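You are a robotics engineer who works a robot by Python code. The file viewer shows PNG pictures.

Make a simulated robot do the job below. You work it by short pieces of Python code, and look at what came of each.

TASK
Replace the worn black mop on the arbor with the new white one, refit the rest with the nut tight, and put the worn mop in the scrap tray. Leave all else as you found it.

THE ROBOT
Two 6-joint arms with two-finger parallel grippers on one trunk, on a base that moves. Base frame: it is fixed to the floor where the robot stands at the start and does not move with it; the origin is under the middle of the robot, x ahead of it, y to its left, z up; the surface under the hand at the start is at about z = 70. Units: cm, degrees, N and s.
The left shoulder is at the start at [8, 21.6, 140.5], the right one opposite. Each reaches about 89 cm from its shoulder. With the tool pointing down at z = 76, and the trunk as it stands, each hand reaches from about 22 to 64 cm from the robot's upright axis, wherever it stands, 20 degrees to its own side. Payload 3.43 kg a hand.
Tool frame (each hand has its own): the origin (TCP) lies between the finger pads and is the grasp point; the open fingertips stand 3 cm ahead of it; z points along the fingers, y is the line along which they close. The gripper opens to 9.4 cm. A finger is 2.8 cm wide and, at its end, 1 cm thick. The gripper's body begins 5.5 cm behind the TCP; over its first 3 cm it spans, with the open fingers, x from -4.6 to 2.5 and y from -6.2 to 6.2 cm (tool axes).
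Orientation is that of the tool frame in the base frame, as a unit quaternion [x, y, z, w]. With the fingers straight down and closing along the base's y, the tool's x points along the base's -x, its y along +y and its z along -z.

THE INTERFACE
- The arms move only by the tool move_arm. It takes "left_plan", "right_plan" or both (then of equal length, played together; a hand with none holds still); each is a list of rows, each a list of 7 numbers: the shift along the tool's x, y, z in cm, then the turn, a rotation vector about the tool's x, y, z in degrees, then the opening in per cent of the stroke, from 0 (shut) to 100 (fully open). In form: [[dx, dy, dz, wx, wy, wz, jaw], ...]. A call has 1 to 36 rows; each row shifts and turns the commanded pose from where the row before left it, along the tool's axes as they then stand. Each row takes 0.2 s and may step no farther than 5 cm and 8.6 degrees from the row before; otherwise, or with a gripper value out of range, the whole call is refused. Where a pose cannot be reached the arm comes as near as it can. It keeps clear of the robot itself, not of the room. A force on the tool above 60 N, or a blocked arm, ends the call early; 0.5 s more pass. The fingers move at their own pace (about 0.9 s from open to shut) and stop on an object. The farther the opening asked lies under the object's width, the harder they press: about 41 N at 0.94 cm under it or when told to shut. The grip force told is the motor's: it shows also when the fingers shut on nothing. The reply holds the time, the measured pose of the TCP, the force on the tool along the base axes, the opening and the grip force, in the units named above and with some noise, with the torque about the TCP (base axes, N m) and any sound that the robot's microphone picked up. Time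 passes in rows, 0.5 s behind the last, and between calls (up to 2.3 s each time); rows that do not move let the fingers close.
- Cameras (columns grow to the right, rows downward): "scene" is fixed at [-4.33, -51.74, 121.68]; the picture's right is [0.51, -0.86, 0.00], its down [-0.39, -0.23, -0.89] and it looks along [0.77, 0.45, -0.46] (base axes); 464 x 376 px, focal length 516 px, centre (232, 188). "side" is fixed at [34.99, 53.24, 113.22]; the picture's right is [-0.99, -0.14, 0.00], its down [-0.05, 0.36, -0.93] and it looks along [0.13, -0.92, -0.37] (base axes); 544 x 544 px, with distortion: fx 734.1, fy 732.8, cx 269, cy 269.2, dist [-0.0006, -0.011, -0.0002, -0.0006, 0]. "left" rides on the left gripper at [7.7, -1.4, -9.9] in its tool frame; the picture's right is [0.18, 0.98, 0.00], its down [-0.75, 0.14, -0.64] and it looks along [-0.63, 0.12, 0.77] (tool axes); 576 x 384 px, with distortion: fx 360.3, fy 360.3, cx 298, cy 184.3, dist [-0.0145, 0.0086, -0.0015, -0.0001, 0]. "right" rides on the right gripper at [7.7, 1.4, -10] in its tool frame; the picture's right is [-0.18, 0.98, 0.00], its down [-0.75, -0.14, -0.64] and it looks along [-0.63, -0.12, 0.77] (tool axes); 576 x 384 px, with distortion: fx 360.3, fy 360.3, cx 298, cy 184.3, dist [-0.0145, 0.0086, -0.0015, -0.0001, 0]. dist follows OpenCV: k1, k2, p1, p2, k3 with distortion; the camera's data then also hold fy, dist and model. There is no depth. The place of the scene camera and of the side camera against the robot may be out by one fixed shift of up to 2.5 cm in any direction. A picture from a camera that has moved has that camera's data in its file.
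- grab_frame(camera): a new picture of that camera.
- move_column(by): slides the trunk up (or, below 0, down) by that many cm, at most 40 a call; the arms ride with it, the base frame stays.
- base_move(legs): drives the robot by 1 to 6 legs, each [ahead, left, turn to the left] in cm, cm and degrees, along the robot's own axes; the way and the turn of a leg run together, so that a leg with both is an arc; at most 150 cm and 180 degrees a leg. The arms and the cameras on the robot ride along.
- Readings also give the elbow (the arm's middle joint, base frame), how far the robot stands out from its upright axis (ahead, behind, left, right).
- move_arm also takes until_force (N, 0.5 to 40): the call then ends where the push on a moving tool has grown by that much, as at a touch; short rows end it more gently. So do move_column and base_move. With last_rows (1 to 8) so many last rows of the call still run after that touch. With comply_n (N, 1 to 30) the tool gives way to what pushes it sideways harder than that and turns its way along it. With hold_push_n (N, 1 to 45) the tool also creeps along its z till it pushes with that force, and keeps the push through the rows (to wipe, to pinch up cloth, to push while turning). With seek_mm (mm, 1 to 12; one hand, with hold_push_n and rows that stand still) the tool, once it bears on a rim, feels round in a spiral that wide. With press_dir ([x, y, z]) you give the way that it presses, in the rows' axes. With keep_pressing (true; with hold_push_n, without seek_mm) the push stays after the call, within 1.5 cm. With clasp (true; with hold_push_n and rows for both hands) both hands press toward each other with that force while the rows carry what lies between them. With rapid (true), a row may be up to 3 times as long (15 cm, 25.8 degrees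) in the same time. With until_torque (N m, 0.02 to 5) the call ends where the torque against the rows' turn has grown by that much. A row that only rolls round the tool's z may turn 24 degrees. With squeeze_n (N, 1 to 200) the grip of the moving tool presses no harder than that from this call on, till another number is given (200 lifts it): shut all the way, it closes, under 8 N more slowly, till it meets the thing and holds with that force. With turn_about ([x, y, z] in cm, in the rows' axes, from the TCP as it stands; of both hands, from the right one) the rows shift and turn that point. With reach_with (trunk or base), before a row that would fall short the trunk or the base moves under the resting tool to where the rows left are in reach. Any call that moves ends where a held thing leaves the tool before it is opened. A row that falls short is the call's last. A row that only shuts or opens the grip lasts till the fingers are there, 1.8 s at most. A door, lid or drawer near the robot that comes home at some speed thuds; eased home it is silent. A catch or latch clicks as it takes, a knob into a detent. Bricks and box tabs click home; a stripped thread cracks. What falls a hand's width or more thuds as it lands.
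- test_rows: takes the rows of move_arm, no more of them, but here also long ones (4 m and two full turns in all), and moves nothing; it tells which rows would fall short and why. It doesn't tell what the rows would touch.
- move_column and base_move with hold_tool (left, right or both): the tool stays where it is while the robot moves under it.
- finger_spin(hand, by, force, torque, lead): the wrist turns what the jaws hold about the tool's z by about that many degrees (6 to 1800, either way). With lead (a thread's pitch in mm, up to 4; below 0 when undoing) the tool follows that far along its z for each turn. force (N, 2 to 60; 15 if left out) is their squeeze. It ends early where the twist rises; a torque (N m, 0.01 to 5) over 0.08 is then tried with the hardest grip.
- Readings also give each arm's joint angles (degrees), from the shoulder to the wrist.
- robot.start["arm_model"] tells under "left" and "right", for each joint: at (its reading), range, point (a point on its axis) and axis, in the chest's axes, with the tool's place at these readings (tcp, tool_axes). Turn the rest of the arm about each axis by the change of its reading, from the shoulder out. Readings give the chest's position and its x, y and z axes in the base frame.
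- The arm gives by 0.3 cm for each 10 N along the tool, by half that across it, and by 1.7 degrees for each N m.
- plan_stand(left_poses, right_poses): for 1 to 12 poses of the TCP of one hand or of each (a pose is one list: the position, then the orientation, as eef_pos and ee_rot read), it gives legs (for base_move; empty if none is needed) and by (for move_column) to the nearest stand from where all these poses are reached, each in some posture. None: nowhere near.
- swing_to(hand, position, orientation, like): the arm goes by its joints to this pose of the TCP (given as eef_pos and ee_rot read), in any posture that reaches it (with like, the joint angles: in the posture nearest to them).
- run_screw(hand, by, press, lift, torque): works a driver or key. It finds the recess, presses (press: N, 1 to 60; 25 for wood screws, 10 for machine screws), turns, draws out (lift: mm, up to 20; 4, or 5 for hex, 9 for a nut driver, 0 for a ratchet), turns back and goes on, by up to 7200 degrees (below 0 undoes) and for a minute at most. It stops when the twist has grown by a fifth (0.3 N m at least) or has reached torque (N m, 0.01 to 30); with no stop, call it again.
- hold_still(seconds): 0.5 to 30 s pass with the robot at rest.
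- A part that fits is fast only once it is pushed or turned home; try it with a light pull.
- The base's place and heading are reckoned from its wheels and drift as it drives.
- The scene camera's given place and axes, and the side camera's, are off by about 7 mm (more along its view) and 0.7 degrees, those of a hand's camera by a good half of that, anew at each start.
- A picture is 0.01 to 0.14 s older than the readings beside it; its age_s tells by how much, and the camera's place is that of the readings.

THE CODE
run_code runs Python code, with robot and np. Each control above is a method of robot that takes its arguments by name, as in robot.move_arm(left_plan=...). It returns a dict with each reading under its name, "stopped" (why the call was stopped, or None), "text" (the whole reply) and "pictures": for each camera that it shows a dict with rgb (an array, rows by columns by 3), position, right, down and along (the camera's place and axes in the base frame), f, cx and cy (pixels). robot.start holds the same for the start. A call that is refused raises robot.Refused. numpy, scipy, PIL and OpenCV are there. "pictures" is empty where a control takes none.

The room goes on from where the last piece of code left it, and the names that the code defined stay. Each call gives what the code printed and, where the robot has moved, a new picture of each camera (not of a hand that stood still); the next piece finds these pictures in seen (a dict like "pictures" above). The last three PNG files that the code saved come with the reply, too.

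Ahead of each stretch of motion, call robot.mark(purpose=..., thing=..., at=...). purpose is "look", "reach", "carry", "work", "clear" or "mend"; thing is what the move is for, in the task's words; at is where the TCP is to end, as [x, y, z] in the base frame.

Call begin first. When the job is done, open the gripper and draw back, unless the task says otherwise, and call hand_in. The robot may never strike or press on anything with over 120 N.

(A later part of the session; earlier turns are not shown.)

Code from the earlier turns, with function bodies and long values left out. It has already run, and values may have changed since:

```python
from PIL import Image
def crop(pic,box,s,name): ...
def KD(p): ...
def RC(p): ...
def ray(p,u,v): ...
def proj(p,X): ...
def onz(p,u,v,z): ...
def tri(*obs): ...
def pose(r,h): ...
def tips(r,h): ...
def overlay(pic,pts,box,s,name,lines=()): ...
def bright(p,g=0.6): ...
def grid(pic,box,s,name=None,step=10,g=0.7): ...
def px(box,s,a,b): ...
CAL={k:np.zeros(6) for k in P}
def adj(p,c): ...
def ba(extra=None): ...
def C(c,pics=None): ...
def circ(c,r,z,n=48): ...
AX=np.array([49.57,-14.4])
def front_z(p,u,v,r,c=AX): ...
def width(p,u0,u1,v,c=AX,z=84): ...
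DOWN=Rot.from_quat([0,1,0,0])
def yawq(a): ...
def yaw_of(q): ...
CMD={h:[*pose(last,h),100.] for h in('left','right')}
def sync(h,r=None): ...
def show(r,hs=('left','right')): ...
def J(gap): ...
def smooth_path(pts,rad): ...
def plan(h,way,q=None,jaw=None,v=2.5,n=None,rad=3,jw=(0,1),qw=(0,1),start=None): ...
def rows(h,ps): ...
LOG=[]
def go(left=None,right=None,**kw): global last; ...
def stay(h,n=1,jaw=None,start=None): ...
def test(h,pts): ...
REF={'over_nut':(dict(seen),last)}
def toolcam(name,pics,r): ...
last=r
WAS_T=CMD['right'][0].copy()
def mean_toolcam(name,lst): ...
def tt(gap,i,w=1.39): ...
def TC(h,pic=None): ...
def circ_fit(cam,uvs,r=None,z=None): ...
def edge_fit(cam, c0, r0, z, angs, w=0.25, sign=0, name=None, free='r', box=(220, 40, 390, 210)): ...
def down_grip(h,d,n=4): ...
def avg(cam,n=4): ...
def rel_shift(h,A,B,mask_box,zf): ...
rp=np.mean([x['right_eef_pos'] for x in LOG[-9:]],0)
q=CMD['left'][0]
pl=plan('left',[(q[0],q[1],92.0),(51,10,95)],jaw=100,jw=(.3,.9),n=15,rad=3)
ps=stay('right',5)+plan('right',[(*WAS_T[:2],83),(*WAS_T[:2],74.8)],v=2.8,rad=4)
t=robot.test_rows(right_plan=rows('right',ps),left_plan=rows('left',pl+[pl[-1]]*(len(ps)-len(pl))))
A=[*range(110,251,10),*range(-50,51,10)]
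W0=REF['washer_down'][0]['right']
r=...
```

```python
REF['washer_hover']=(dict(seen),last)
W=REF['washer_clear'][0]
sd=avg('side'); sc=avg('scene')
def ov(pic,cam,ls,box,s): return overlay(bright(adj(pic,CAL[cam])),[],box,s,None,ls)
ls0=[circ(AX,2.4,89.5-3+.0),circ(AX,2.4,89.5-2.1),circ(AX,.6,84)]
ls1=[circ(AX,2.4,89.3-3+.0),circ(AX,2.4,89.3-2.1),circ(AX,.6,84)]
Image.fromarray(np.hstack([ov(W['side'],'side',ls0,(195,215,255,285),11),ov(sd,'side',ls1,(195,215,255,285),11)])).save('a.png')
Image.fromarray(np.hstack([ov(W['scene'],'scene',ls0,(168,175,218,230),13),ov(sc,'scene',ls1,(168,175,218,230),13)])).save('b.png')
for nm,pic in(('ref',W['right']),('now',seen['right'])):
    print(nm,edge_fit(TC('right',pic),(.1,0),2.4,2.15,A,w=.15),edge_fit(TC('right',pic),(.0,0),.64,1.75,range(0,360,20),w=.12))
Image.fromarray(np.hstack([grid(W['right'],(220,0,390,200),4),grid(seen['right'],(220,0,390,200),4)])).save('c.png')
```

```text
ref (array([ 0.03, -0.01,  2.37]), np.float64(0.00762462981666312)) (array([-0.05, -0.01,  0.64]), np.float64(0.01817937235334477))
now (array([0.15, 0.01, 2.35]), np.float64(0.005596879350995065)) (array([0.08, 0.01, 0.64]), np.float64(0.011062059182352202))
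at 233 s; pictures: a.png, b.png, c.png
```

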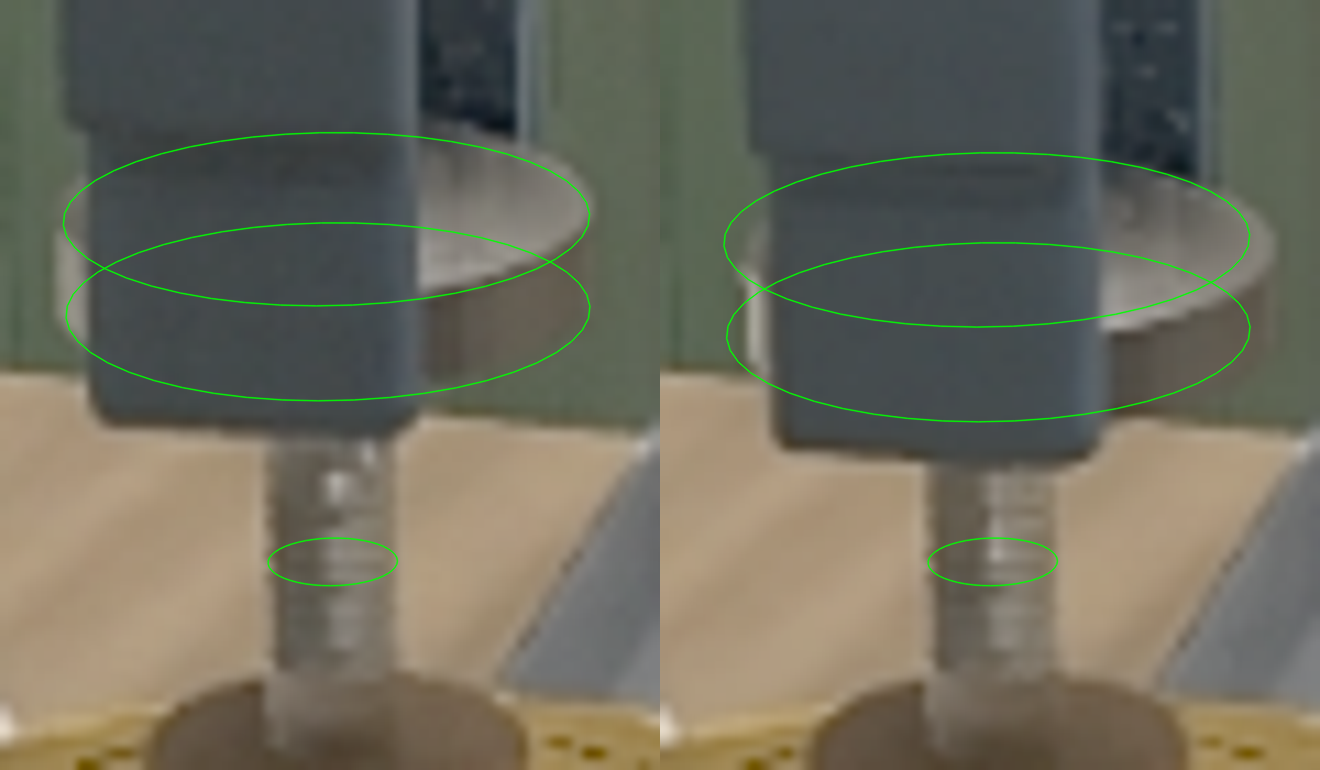

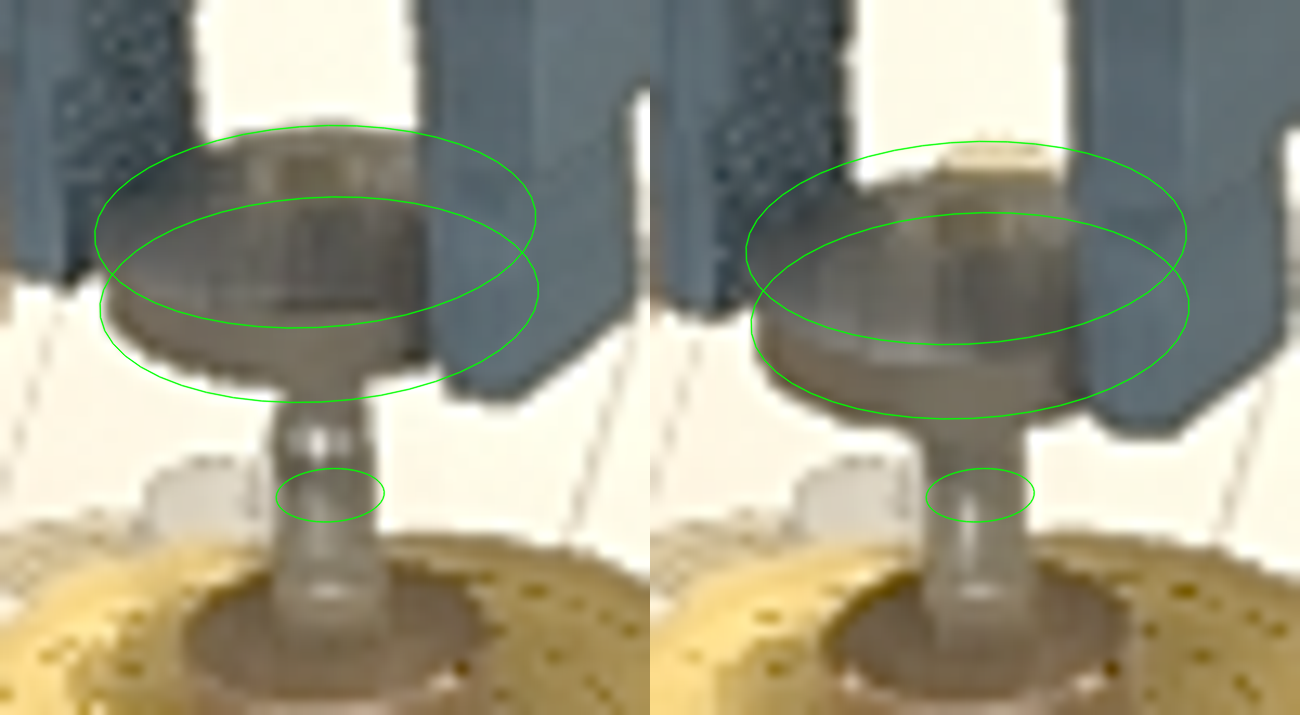

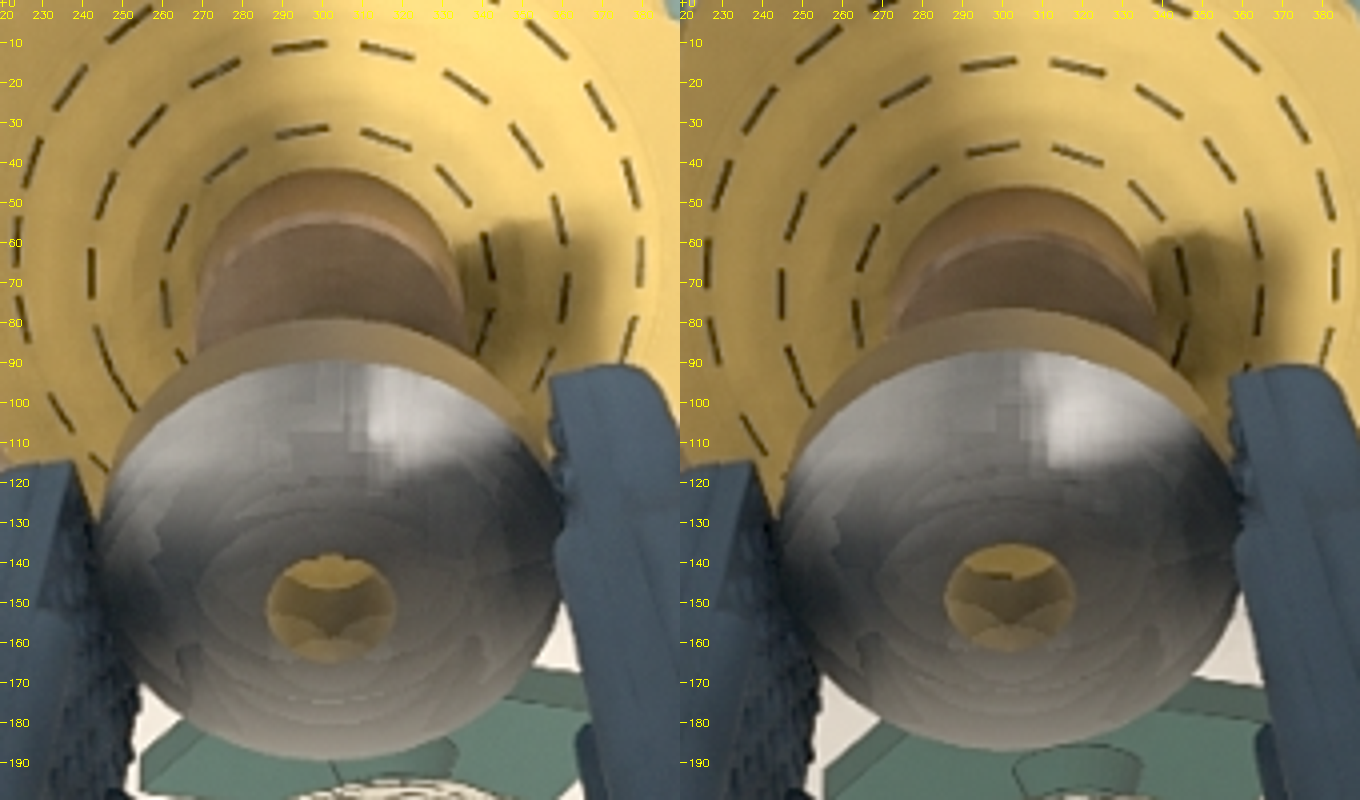

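```python
p=CMD['right'][0]; d=np.array([.21,.15,0])
a=plan('right',[p+d+[0,0,-.3],p+d+[0,0,-2.2]],n=8,rad=.15)
r=go(right=a,until_force=5)
if not r['stopped']:
    R_IN=CMD['right'][0].copy()
    p=CMD['right'][0]
    r=go(right=plan('right',[p+[0,0,-2.3]],n=8),until_force=5)
```

```text
t 234.5 stopped stopped in row 6 (right hand): the force on the tool changed by as much as was asked; the commanded pose now lies on the row's line, as far along as the tool got chest z 140.49
  right [ 49.5  -14.16  88.19] yaw/tilt [ 0.11  0.   -0.  ] F [0.9, -2.0, -1.1] T [-0.05, -0.03, -0.01] gap 4.7 grip 19.5 q [-10.1, 10.7, 0.0, 91.5, 0.0, -102.2, 9.9]
  > right joints allow a turn about the tool's z of: [160.0, -180.0]
  > stopped in row 6 (right hand): the force on the tool changed by as much as was asked; the commanded pose now lies on the row's line, as far along as the tool got
at 234 s; pictures: scene, right, side
```

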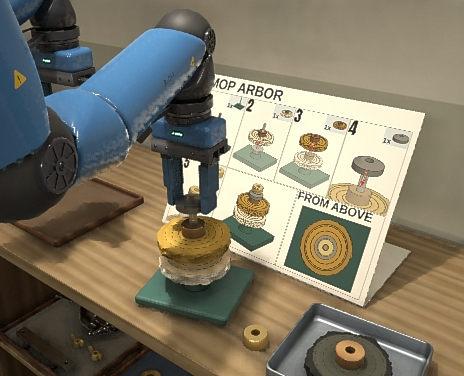

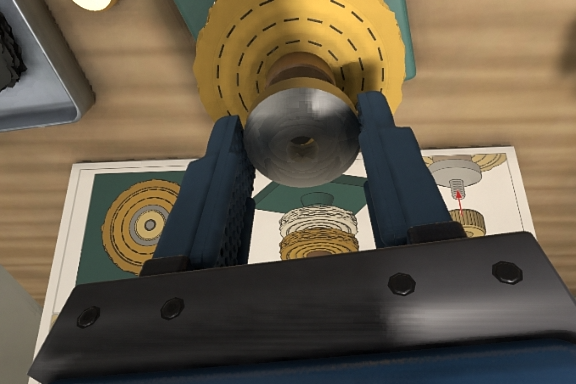

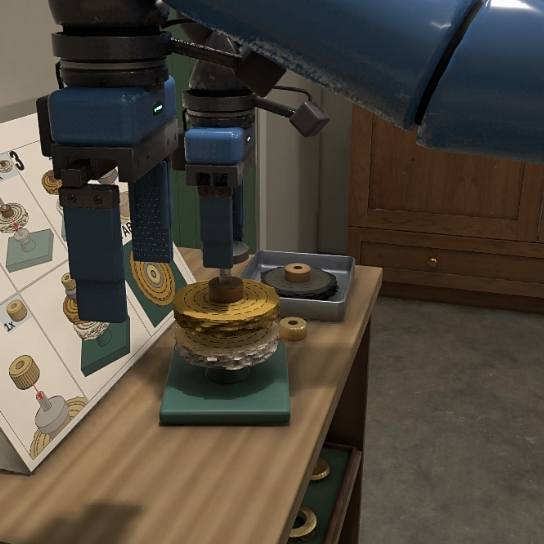

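```python
REF['washer_touch']=(dict(seen),last)
sd=avg('side'); sc=avg('scene')
ls1=[circ(AX,2.4,88.19-3.1),circ(AX,2.4,88.19-2.2),circ(AX,.6,84)]
Image.fromarray(np.hstack([ov(W['side'],'side',ls0,(195,215,255,285),11),ov(sd,'side',ls1,(195,215,255,285),11)])).save('a.png')
Image.fromarray(np.hstack([ov(W['scene'],'scene',ls0,(168,175,218,230),13),ov(sc,'scene',ls1,(168,175,218,230),13)])).save('b.png')
grid(seen['right'],(230,30,380,200),6,'c.png')
print(edge_fit(TC('right',seen['right']),(.1,0),2.4,2.15,A,w=.15))
def hubpos(pic,tz): return edge_fit(TC('right',pic),(.1,0),1.78,tz-80.65,range(-70,71,7),w=.25,free='c',sign=1)
for k in('washer_clear','washer_hover','washer_touch','over_yellow','grip_yellow'):
    print(k,REF[k][1]['right_eef_pos'],hubpos(REF[k][0]['right'],REF[k][1]['right_eef_pos'][2]))
```

```text
(array([0.15, 0.  , 2.34]), np.float64(0.007204652013791835))
washer_clear [49.45, -14.33, 89.57] (array([ 0.09, -0.01,  1.78]), np.float64(0.010823689082188226))
washer_hover [49.36, -14.33, 89.34] (array([-0.08,  0.14,  1.78]), np.float64(0.008872460012240735))
washer_touch [49.5, -14.16, 88.19] (array([ 0.12, -0.09,  1.78]), np.float64(0.007849391586272514))
over_yellow [49.7, -14.33, 85.63] (array([ 0.12, -0.13,  1.78]), np.float64(0.009079876844615198))
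grip_yellow [49.63, -14.44, 83.97] (array([ 0.11, -0.02,  1.78]), np.float64(0.01461280669970666))
at 234 s; pictures: a.png, b.png, c.png
```

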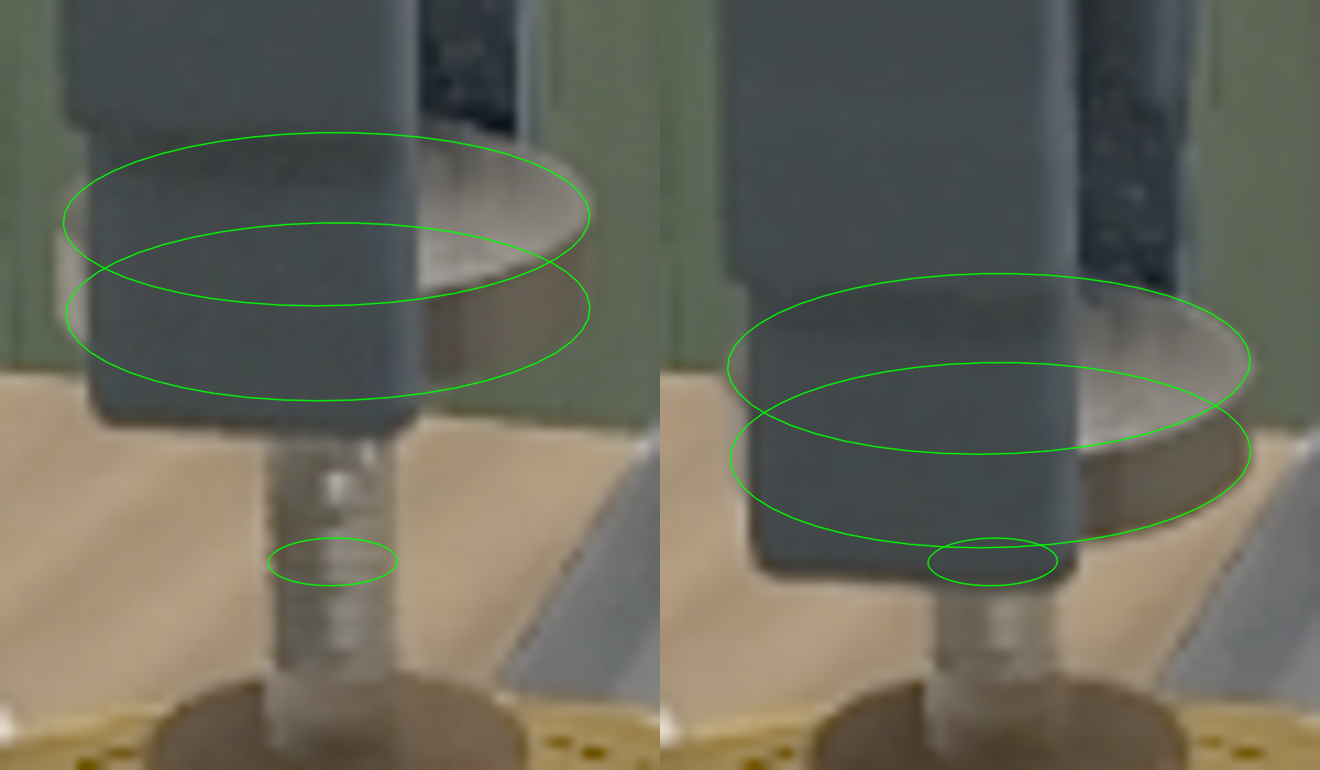

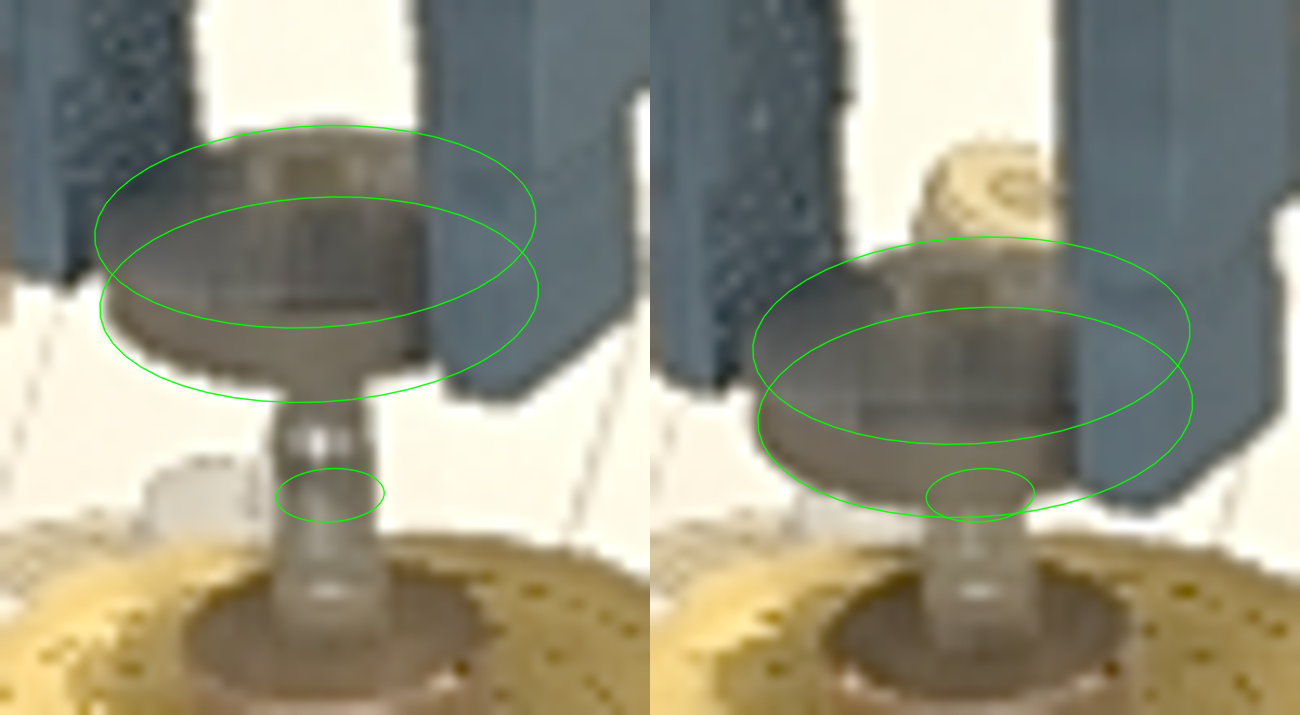

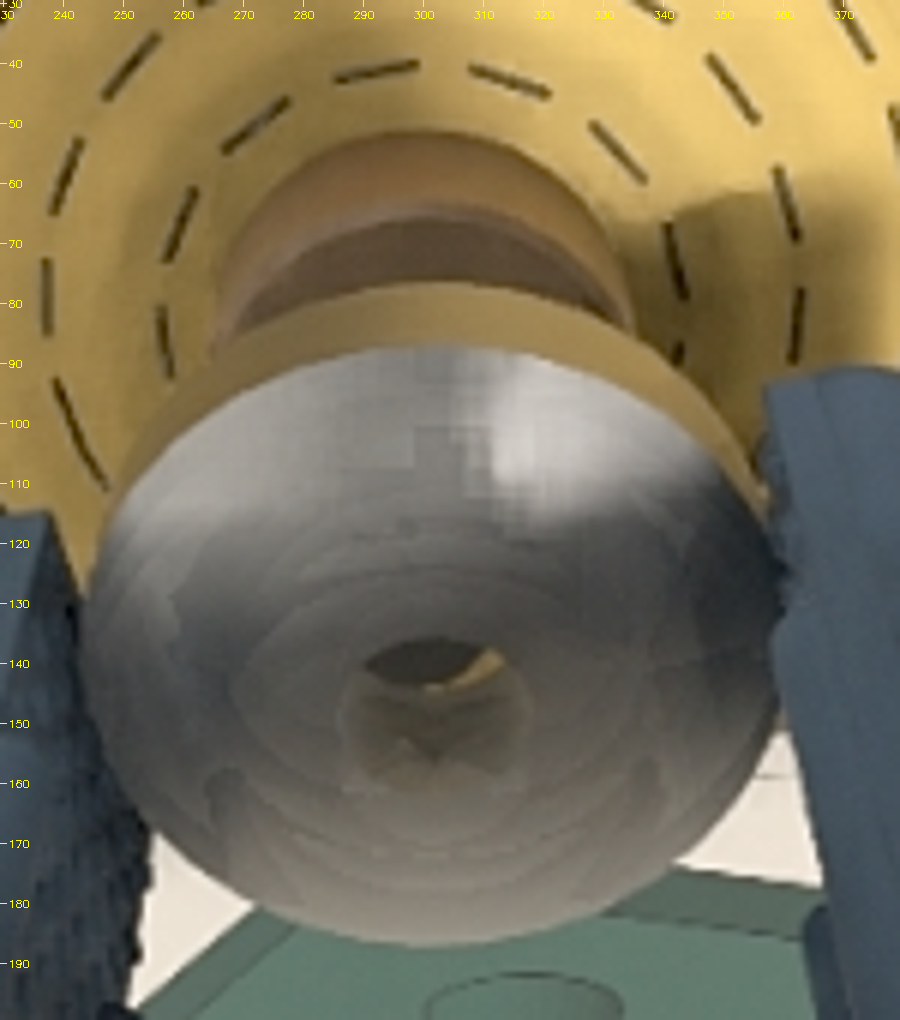

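```python
CMD['right'][1]=DOWN
p=CMD['right'][0]; d=np.array([0,-.11,0])
a=[[p+d,DOWN,0]]; a+=plan('right',[p+d+[0,0,-3.3]],n=11,start=a[-1])
r=go(right=a,until_force=6)
```

```text
t 237.2 stopped stopped in row 11 (right hand): the force on the tool changed by as much as was asked; the commanded pose now lies on the row's line, as far along as the tool got chest z 140.49
  right [ 49.44 -14.45  85.49] yaw/tilt [ 0.23 -0.11  0.23] F [0.5, 0.6, -1.5] T [0.01, -0.02, 0.0] gap 4.7 grip 18.7 q [-9.7, 10.3, 0.0, 87.0, 0.1, -97.2, 9.6]
  > right joints allow a turn about the tool's z of: [160.0, -180.0]
  > stopped in row 11 (right hand): the force on the tool changed by as much as was asked; the commanded pose now lies on the row's line, as far along as the tool got
at 237 s; pictures: scene, right, side
```

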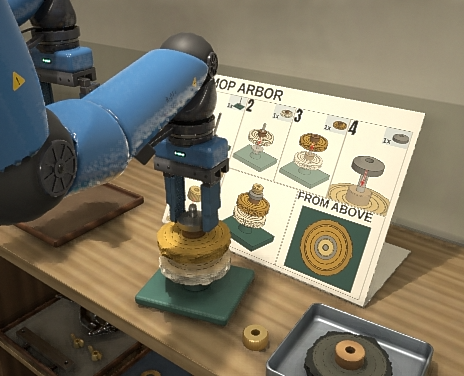

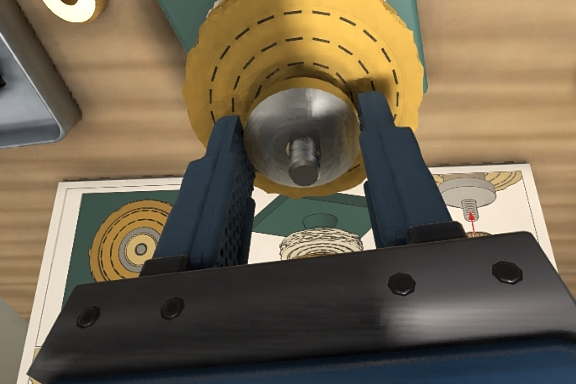

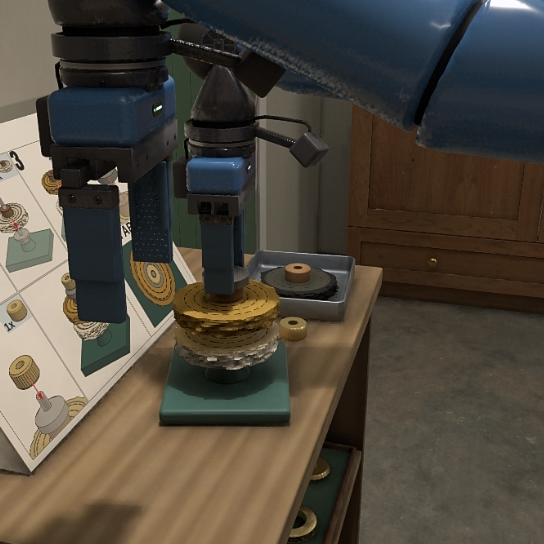

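```python
REF['washer_seated']=(dict(seen),last)
CMD['right'][0]=np.array([49.5,-14.42,85.45]); CMD['right'][1]=DOWN
robot.mark(purpose='clear',thing='washer',at=[49.5,-14.42,90])
r=go(right=stay('right',2,jaw=J(5.9)))
robot.mark(purpose='reach',thing='nut',at=[43.8,-27.62,73.05])
p=CMD['right'][0]
r=go(right=plan('right',[(p[0],p[1],90.5),(43.8,-27.62,90),(43.8,-27.62,75.6)],jaw=J(4.9),jw=(.2,.6),v=3,rad=[1.8,5]))
```

```text
t 237.9 stopped None chest z 140.5
  right [ 49.44 -14.44  85.48] yaw/tilt [ 0.23 -0.11  0.23] F [0.6, 0.5, -0.4] T [-0.02, 0.0, 0.0] gap 5.89 grip 0.1 q [-9.7, 10.3, 0.0, 86.9, 0.1, -97.1, 9.5]
  > right joints allow a turn about the tool's z of: [160.0, -180.0]
t 241.1 stopped None chest z 140.5
  right [ 43.85 -27.53  75.38] yaw/tilt [ 0.23 -0.23  0.23] F [-0.5, -0.2, -0.2] T [0.01, -0.05, -0.02] gap 4.89 grip 0.0 q [9.6, 2.8, 0.0, 78.3, 0.2, -80.9, -9.8]
  > right joints allow a turn about the tool's z of: [180.0, -160.0]
at 241 s; pictures: scene, right, side
```

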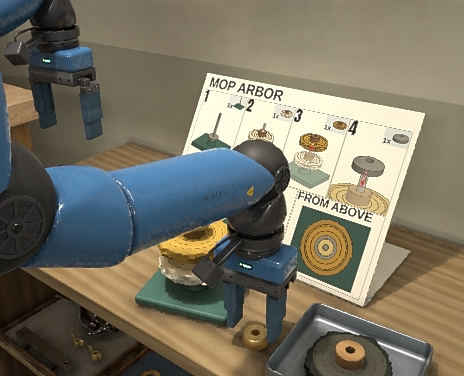

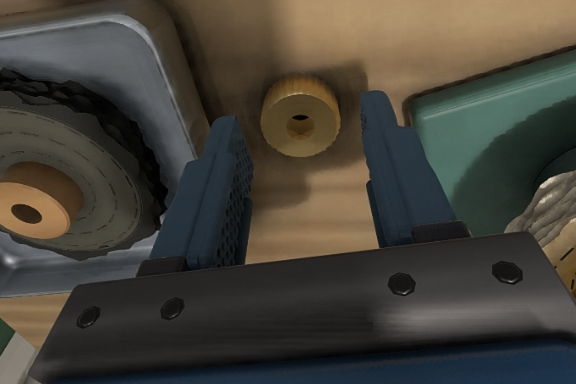

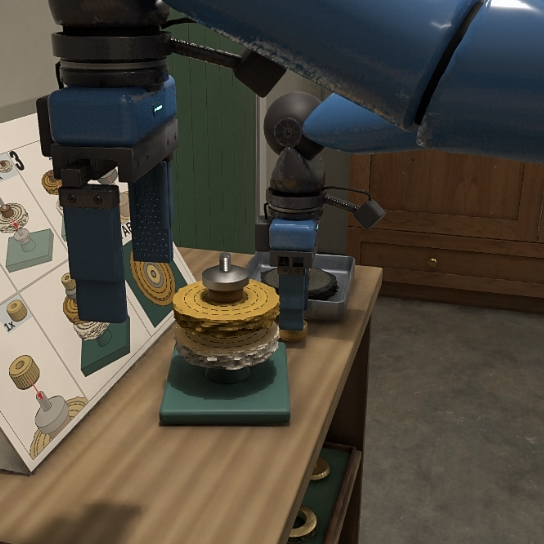

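```python
REF['over_nut2']=(dict(seen),last)
Image.fromarray(np.hstack([grid(REF['arbor_bare1'][0]['side'],(195,245,255,310),10),grid(seen['side'],(195,245,255,310),10)])).save('b.png')
A2=[*range(120,241,10),*range(-45,46,10)]
for k in('grip_nut','nut_off','nut_regrip','nut_clear','nut_down'):
    print(k,edge_fit(TC('right',REF[k][0]['right']),(.05,0),.62,1.05,range(0,360,15),w=.13),edge_fit(TC('right',REF[k][0]['right']),(.05,0),1.62,1.05,A2,w=.15))
for dz in(2.3,2.4,2.5):
    print(dz,edge_fit(TC('right',seen['right']),(.1,-.05),.62,1.05+dz,range(0,360,15),w=.13),edge_fit(TC('right',seen['right']),(.1,-.05),1.62,1.05+dz,A2,w=.15,name='a.png'))
```

```text
grip_nut (array([0.18, 0.01, 0.61]), np.float64(0.014581952515055896)) (array([0.17, 0.03, 1.57]), np.float64(0.012014220696382694))
nut_off (array([ 0.03, -0.02,  0.62]), np.float64(0.010771463036612972)) (array([ 0.01, -0.03,  1.6 ]), np.float64(0.01234555941405735))
nut_regrip (array([-0.14,  0.  ,  0.62]), np.float64(0.006352058118297921)) (array([0.09, 0.01, 1.81]), np.float64(0.017924264595011064))
nut_clear (array([-0.02,  0.03,  0.6 ]), np.float64(0.04025294416449371)) (array([-0.09,  0.01,  1.57]), np.float64(0.01200831363865884))
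nut_down (array([-0.08,  0.02,  0.62]), np.float64(0.00698555391926764)) (array([-0.09,  0.02,  1.57]), np.float64(0.008832706222887676))
2.3 (array([ 0.15, -0.07,  0.6 ]), np.float64(0.009273512087202451)) (array([ 0.13, -0.07,  1.54]), np.float64(0.008365969503444592))
2.4 (array([ 0.09, -0.08,  0.6 ]), np.float64(0.008898534067743491)) (array([ 0.08, -0.08,  1.55]), np.float64(0.008439018563923373))
2.5 (array([ 0.03, -0.09,  0.61]), np.float64(0.00798051352903617)) (array([ 0.02, -0.08,  1.56]), np.float64(0.007627174774737622))
at 241 s; pictures: b.png, a.png
```

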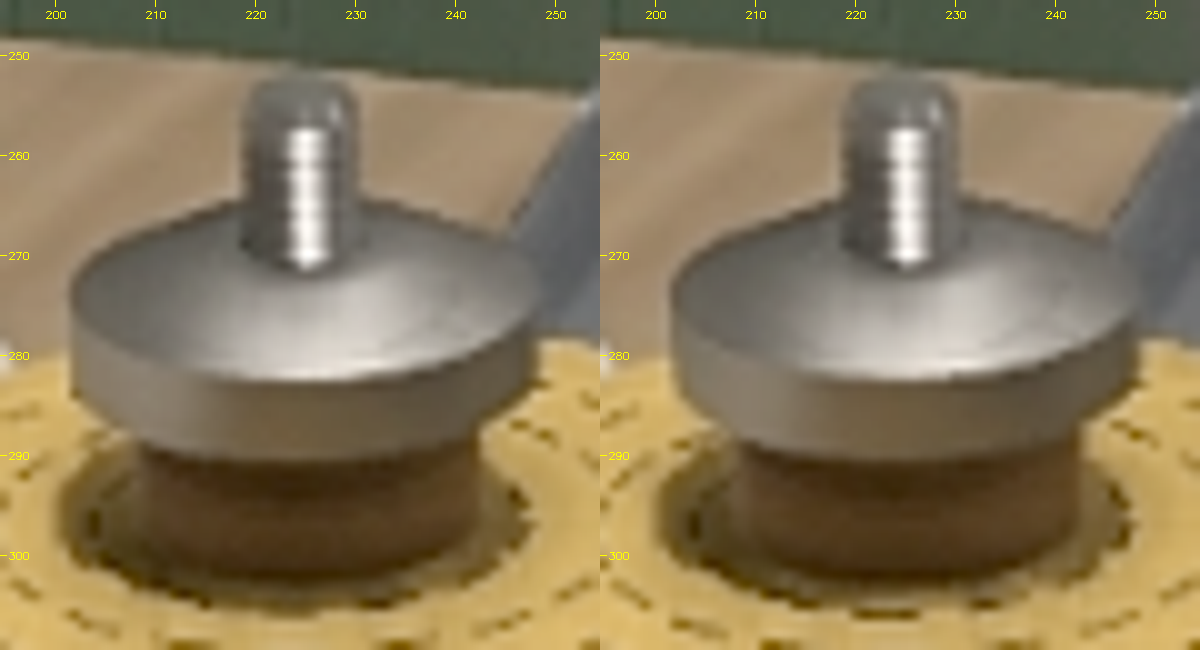

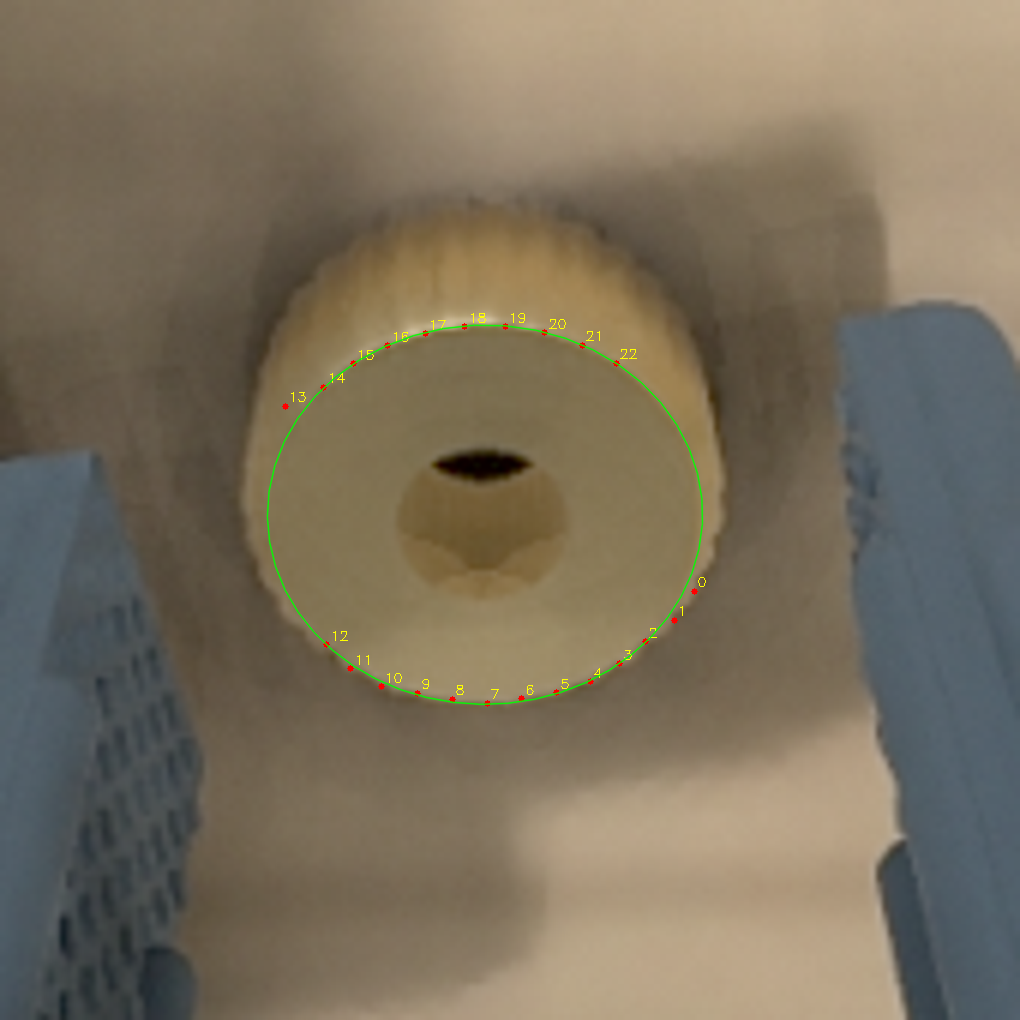

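```python
r=go(right=down_grip('right',[.03,-.09,-2.33],n=5))
if 3.3<r['right_finger_gap']<3.7:
    robot.mark(purpose='carry',thing='nut',at=[49.53,-14.42,87.3])
    p=CMD['right'][0]
    r=go(right=plan('right',[(p[0],p[1],90.4),(49.52,-14.4,90.4),(49.52,-14.4,89.5)],v=3,rad=[5,.9]))
```

```text
t 243.9 stopped None chest z 140.5
  right [ 43.87 -27.98  72.96] yaw/tilt [ 0.23 -0.11  0.23] F [-0.7, 0.2, -0.6] T [-0.03, 0.01, -0.01] gap 3.49 grip 19.9 q [9.9, 4.4, 0.0, 71.8, 0.2, -76.2, -10.2]
  > right joints allow a turn about the tool's z of: [180.0, -160.0]
t 247.1 stopped None chest z 140.5
  right [ 49.61 -14.17  89.3 ] yaw/tilt [ 0.23 -0.11  0.23] F [-0.2, -0.2, -1.2] T [0.02, -0.01, 0.0] gap 3.49 grip 20.2 q [-10.0, 10.9, 0.0, 93.4, 0.2, -104.1, 9.9]
  > right joints allow a turn about the tool's z of: [160.0, -180.0]
at 247 s; pictures: scene, right, side
```

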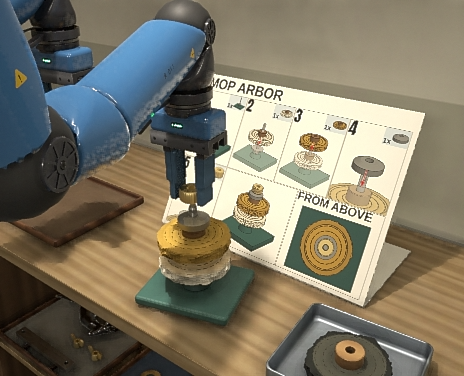

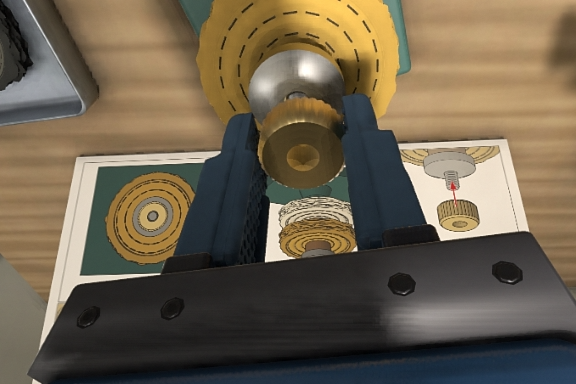

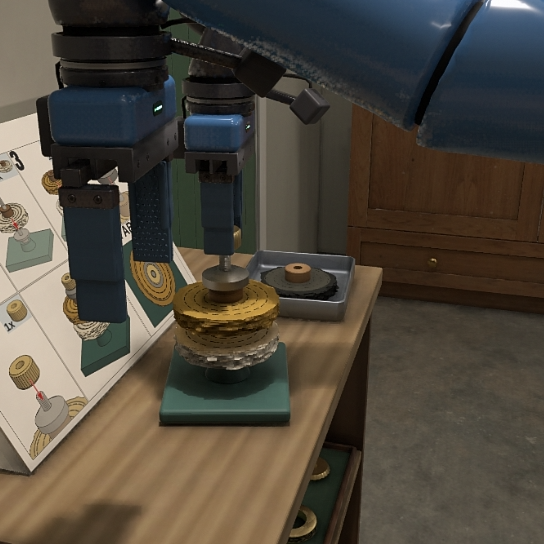

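```python
REF['nut_hover']=(dict(seen),last)
def waspos(pic,tz,c0=(.1,0),name=None): return edge_fit(TC('right',pic),c0,2.37,tz-83.13,range(-85,86,7),w=.15,name=name,box=(220,20,390,200))
for k in('over_nut','grip_nut','over_washer','nut_off','nut_slip','nut_clear'):
    print(k,REF[k][1]['right_eef_pos'],waspos(REF[k][0]['right'],REF[k][1]['right_eef_pos'][2]))
print('now',waspos(seen['right'],89.3,(.2,-.25),'a.png'))
print(edge_fit(TC('right',seen['right']),(.1,0),.62,1.15,range(0,360,15),w=.13),edge_fit(TC('right',seen['right']),(.1,0),1.58,1.15,A2,w=.12))
sd=avg('side'); sc=avg('scene')
ls1=[circ(AX,1.8,89.3-1.3),circ(AX,1.8,89.3-3.0),circ(AX,.6,84.5)]
Image.fromarray(np.hstack([ov(sd,'side',ls1,(195,215,255,285),11),ov(sc,'scene',ls1,(168,172,218,227),14)])).save('b.png')
```

```text
over_nut [49.45, -14.49, 90.65] (array([-0.1 ,  0.16,  2.43]), np.float64(0.016491054076486655))
grip_nut [49.54, -14.43, 86.66] (array([0.1 , 0.02, 2.37]), np.float64(0.018457781383848015))
over_washer [49.54, -14.48, 87.32] (array([0.07, 0.1 , 2.41]), np.float64(0.007040495505208355))
nut_off [49.55, -14.4, 87.62] (array([0.03, 0.02, 2.36]), np.float64(0.010602772518186754))
nut_slip [49.38, -14.28, 88.85] (array([ 0.03, -0.  ,  2.39]), np.float64(0.01495209299750222))
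nut_clear [49.52, -14.5, 89.59] (array([ 0.03, -0.05,  2.36]), np.float64(0.023522880711638994))
now (array([ 0.07, -0.23,  2.41]), np.float64(0.0119437891619536))
(array([0.11, 0.03, 0.62]), np.float64(0.003329744142133495)) (array([0.12, 0.03, 1.54]), np.float64(0.006258891814791889))
at 247 s; pictures: a.png, b.png
```

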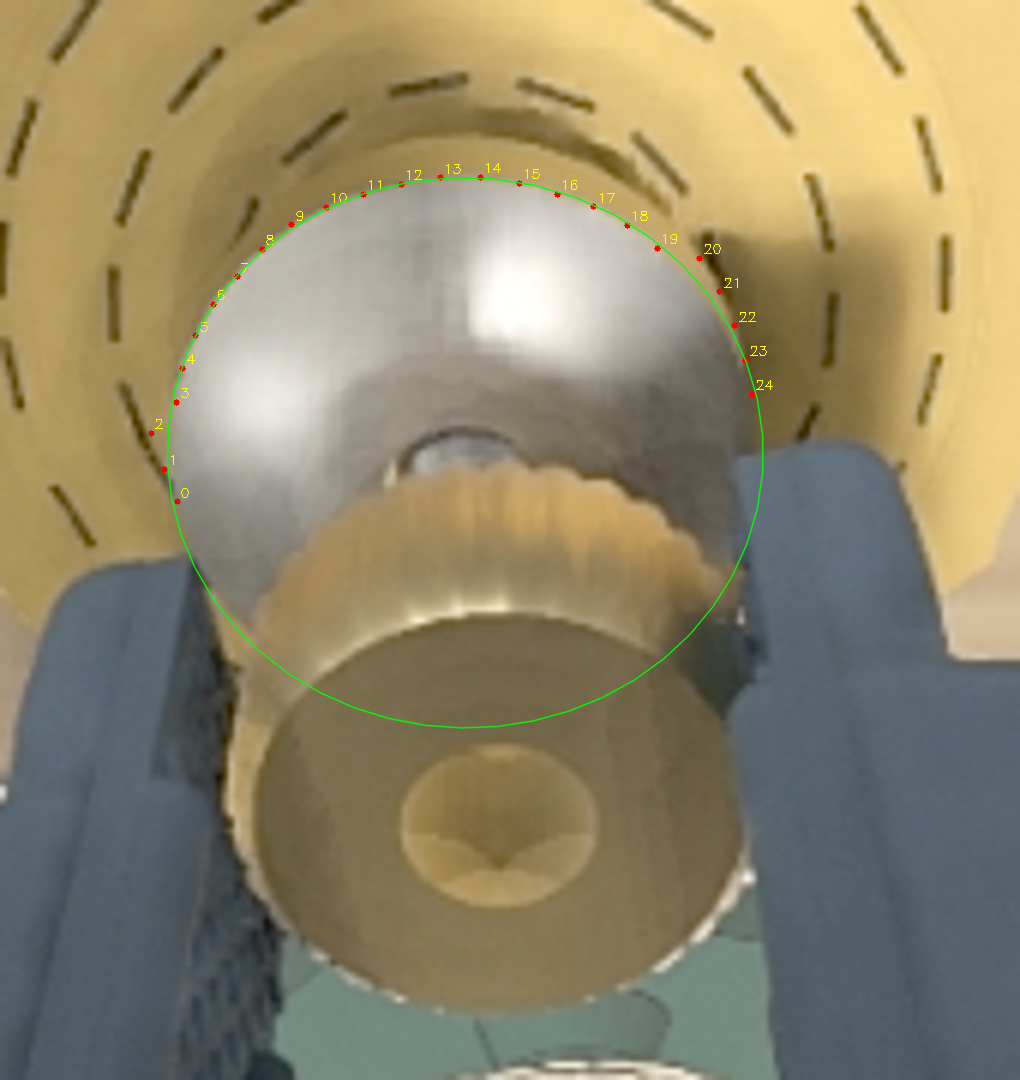

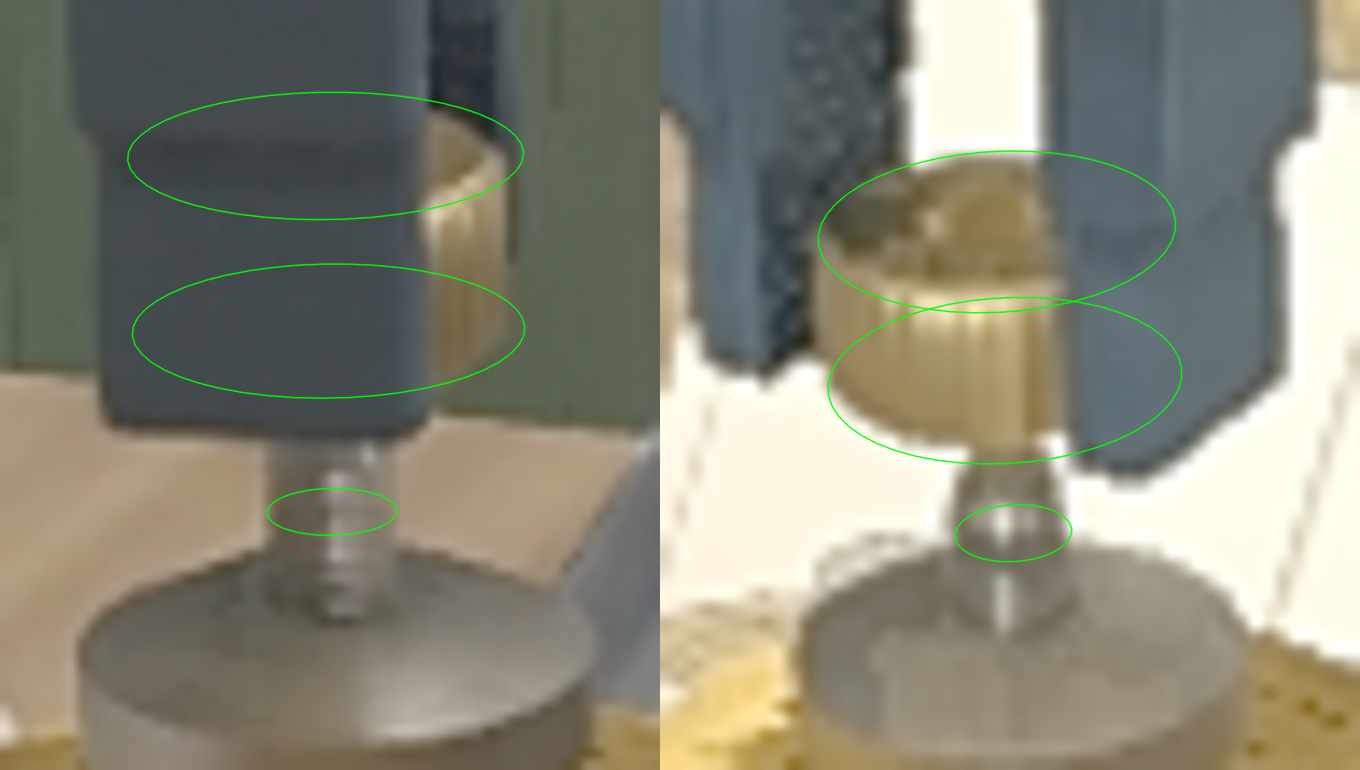

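```python
p=CMD['right'][0]; d=np.array([-.1,-.24,0])
a=[[p+d*.6,DOWN,0],[p+d+[0,0,-.1],DOWN,0]]; a+=plan('right',[p+d+[0,0,-2.3]],n=9,start=a[-1])
r=go(right=a,until_force=5)
```

```text
t 249.1 stopped stopped in row 8 (right hand): the force on the tool changed by as much as was asked; the commanded pose now lies on the row's line, as far along as the tool got chest z 140.49
  right [ 49.31 -14.69  88.49] yaw/tilt [ 0.23 -0.11  0.23] F [0.7, -0.3, -1.2] T [-0.04, 0.04, 0.0] gap 3.49 grip 20.4 q [-9.3, 10.4, 0.0, 92.5, 0.2, -102.7, 9.2]
  > right joints allow a turn about the tool's z of: [160.0, -180.0]
  > stopped in row 8 (right hand): the force on the tool changed by as much as was asked; the commanded pose now lies on the row's line, as far along as the tool got
at 249 s; pictures: scene, right, side
```

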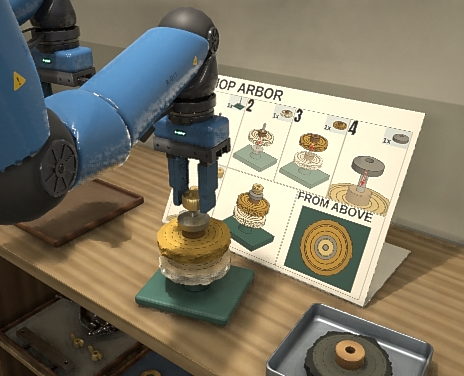

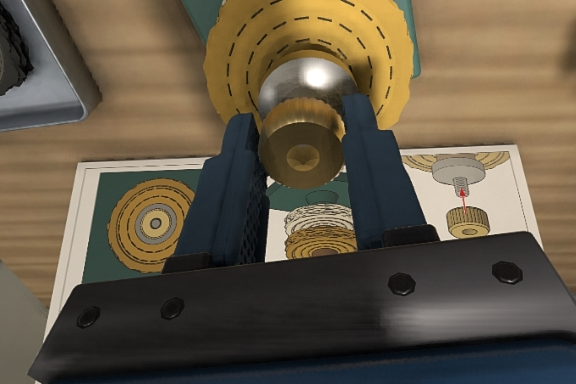

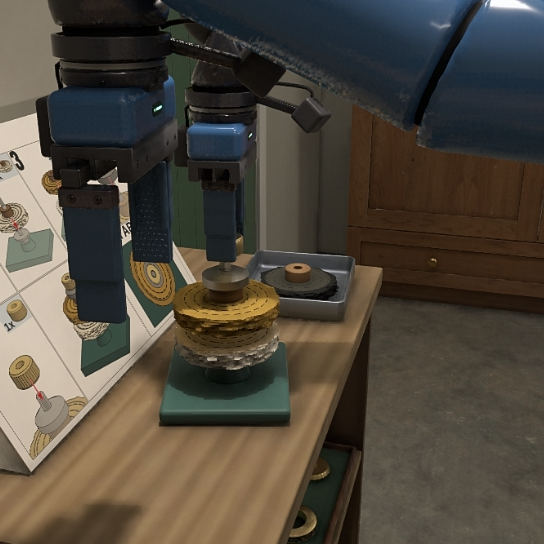

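```python
REF['nut_touch']=(dict(seen),last)
print('now',waspos(seen['right'],88.55,(0,.25),'a.png'))
print(edge_fit(TC('right',seen['right']),(0,0),.62,1.33,range(0,360,15),w=.13),edge_fit(TC('right',seen['right']),(0,0),1.58,1.33,A2,w=.12))
sd=avg('side'); sc=avg('scene')
ls1=[circ(AX,1.8,88.5-1.4),circ(AX,1.8,88.5-3.1),circ(AX,.6,84.5)]
Image.fromarray(np.hstack([ov(sd,'side',ls1,(195,215,255,285),11),ov(sc,'scene',ls1,(168,172,218,227),14)])).save('b.png')
```

```text
now (array([-0.17,  0.31,  2.47]), np.float64(0.014665434323444249))
(array([-0.01,  0.  ,  0.63]), np.float64(0.004611048454185529)) (array([-0.02,  0.  ,  1.58]), np.float64(0.010564917748115077))
at 249 s; pictures: a.png, b.png
```

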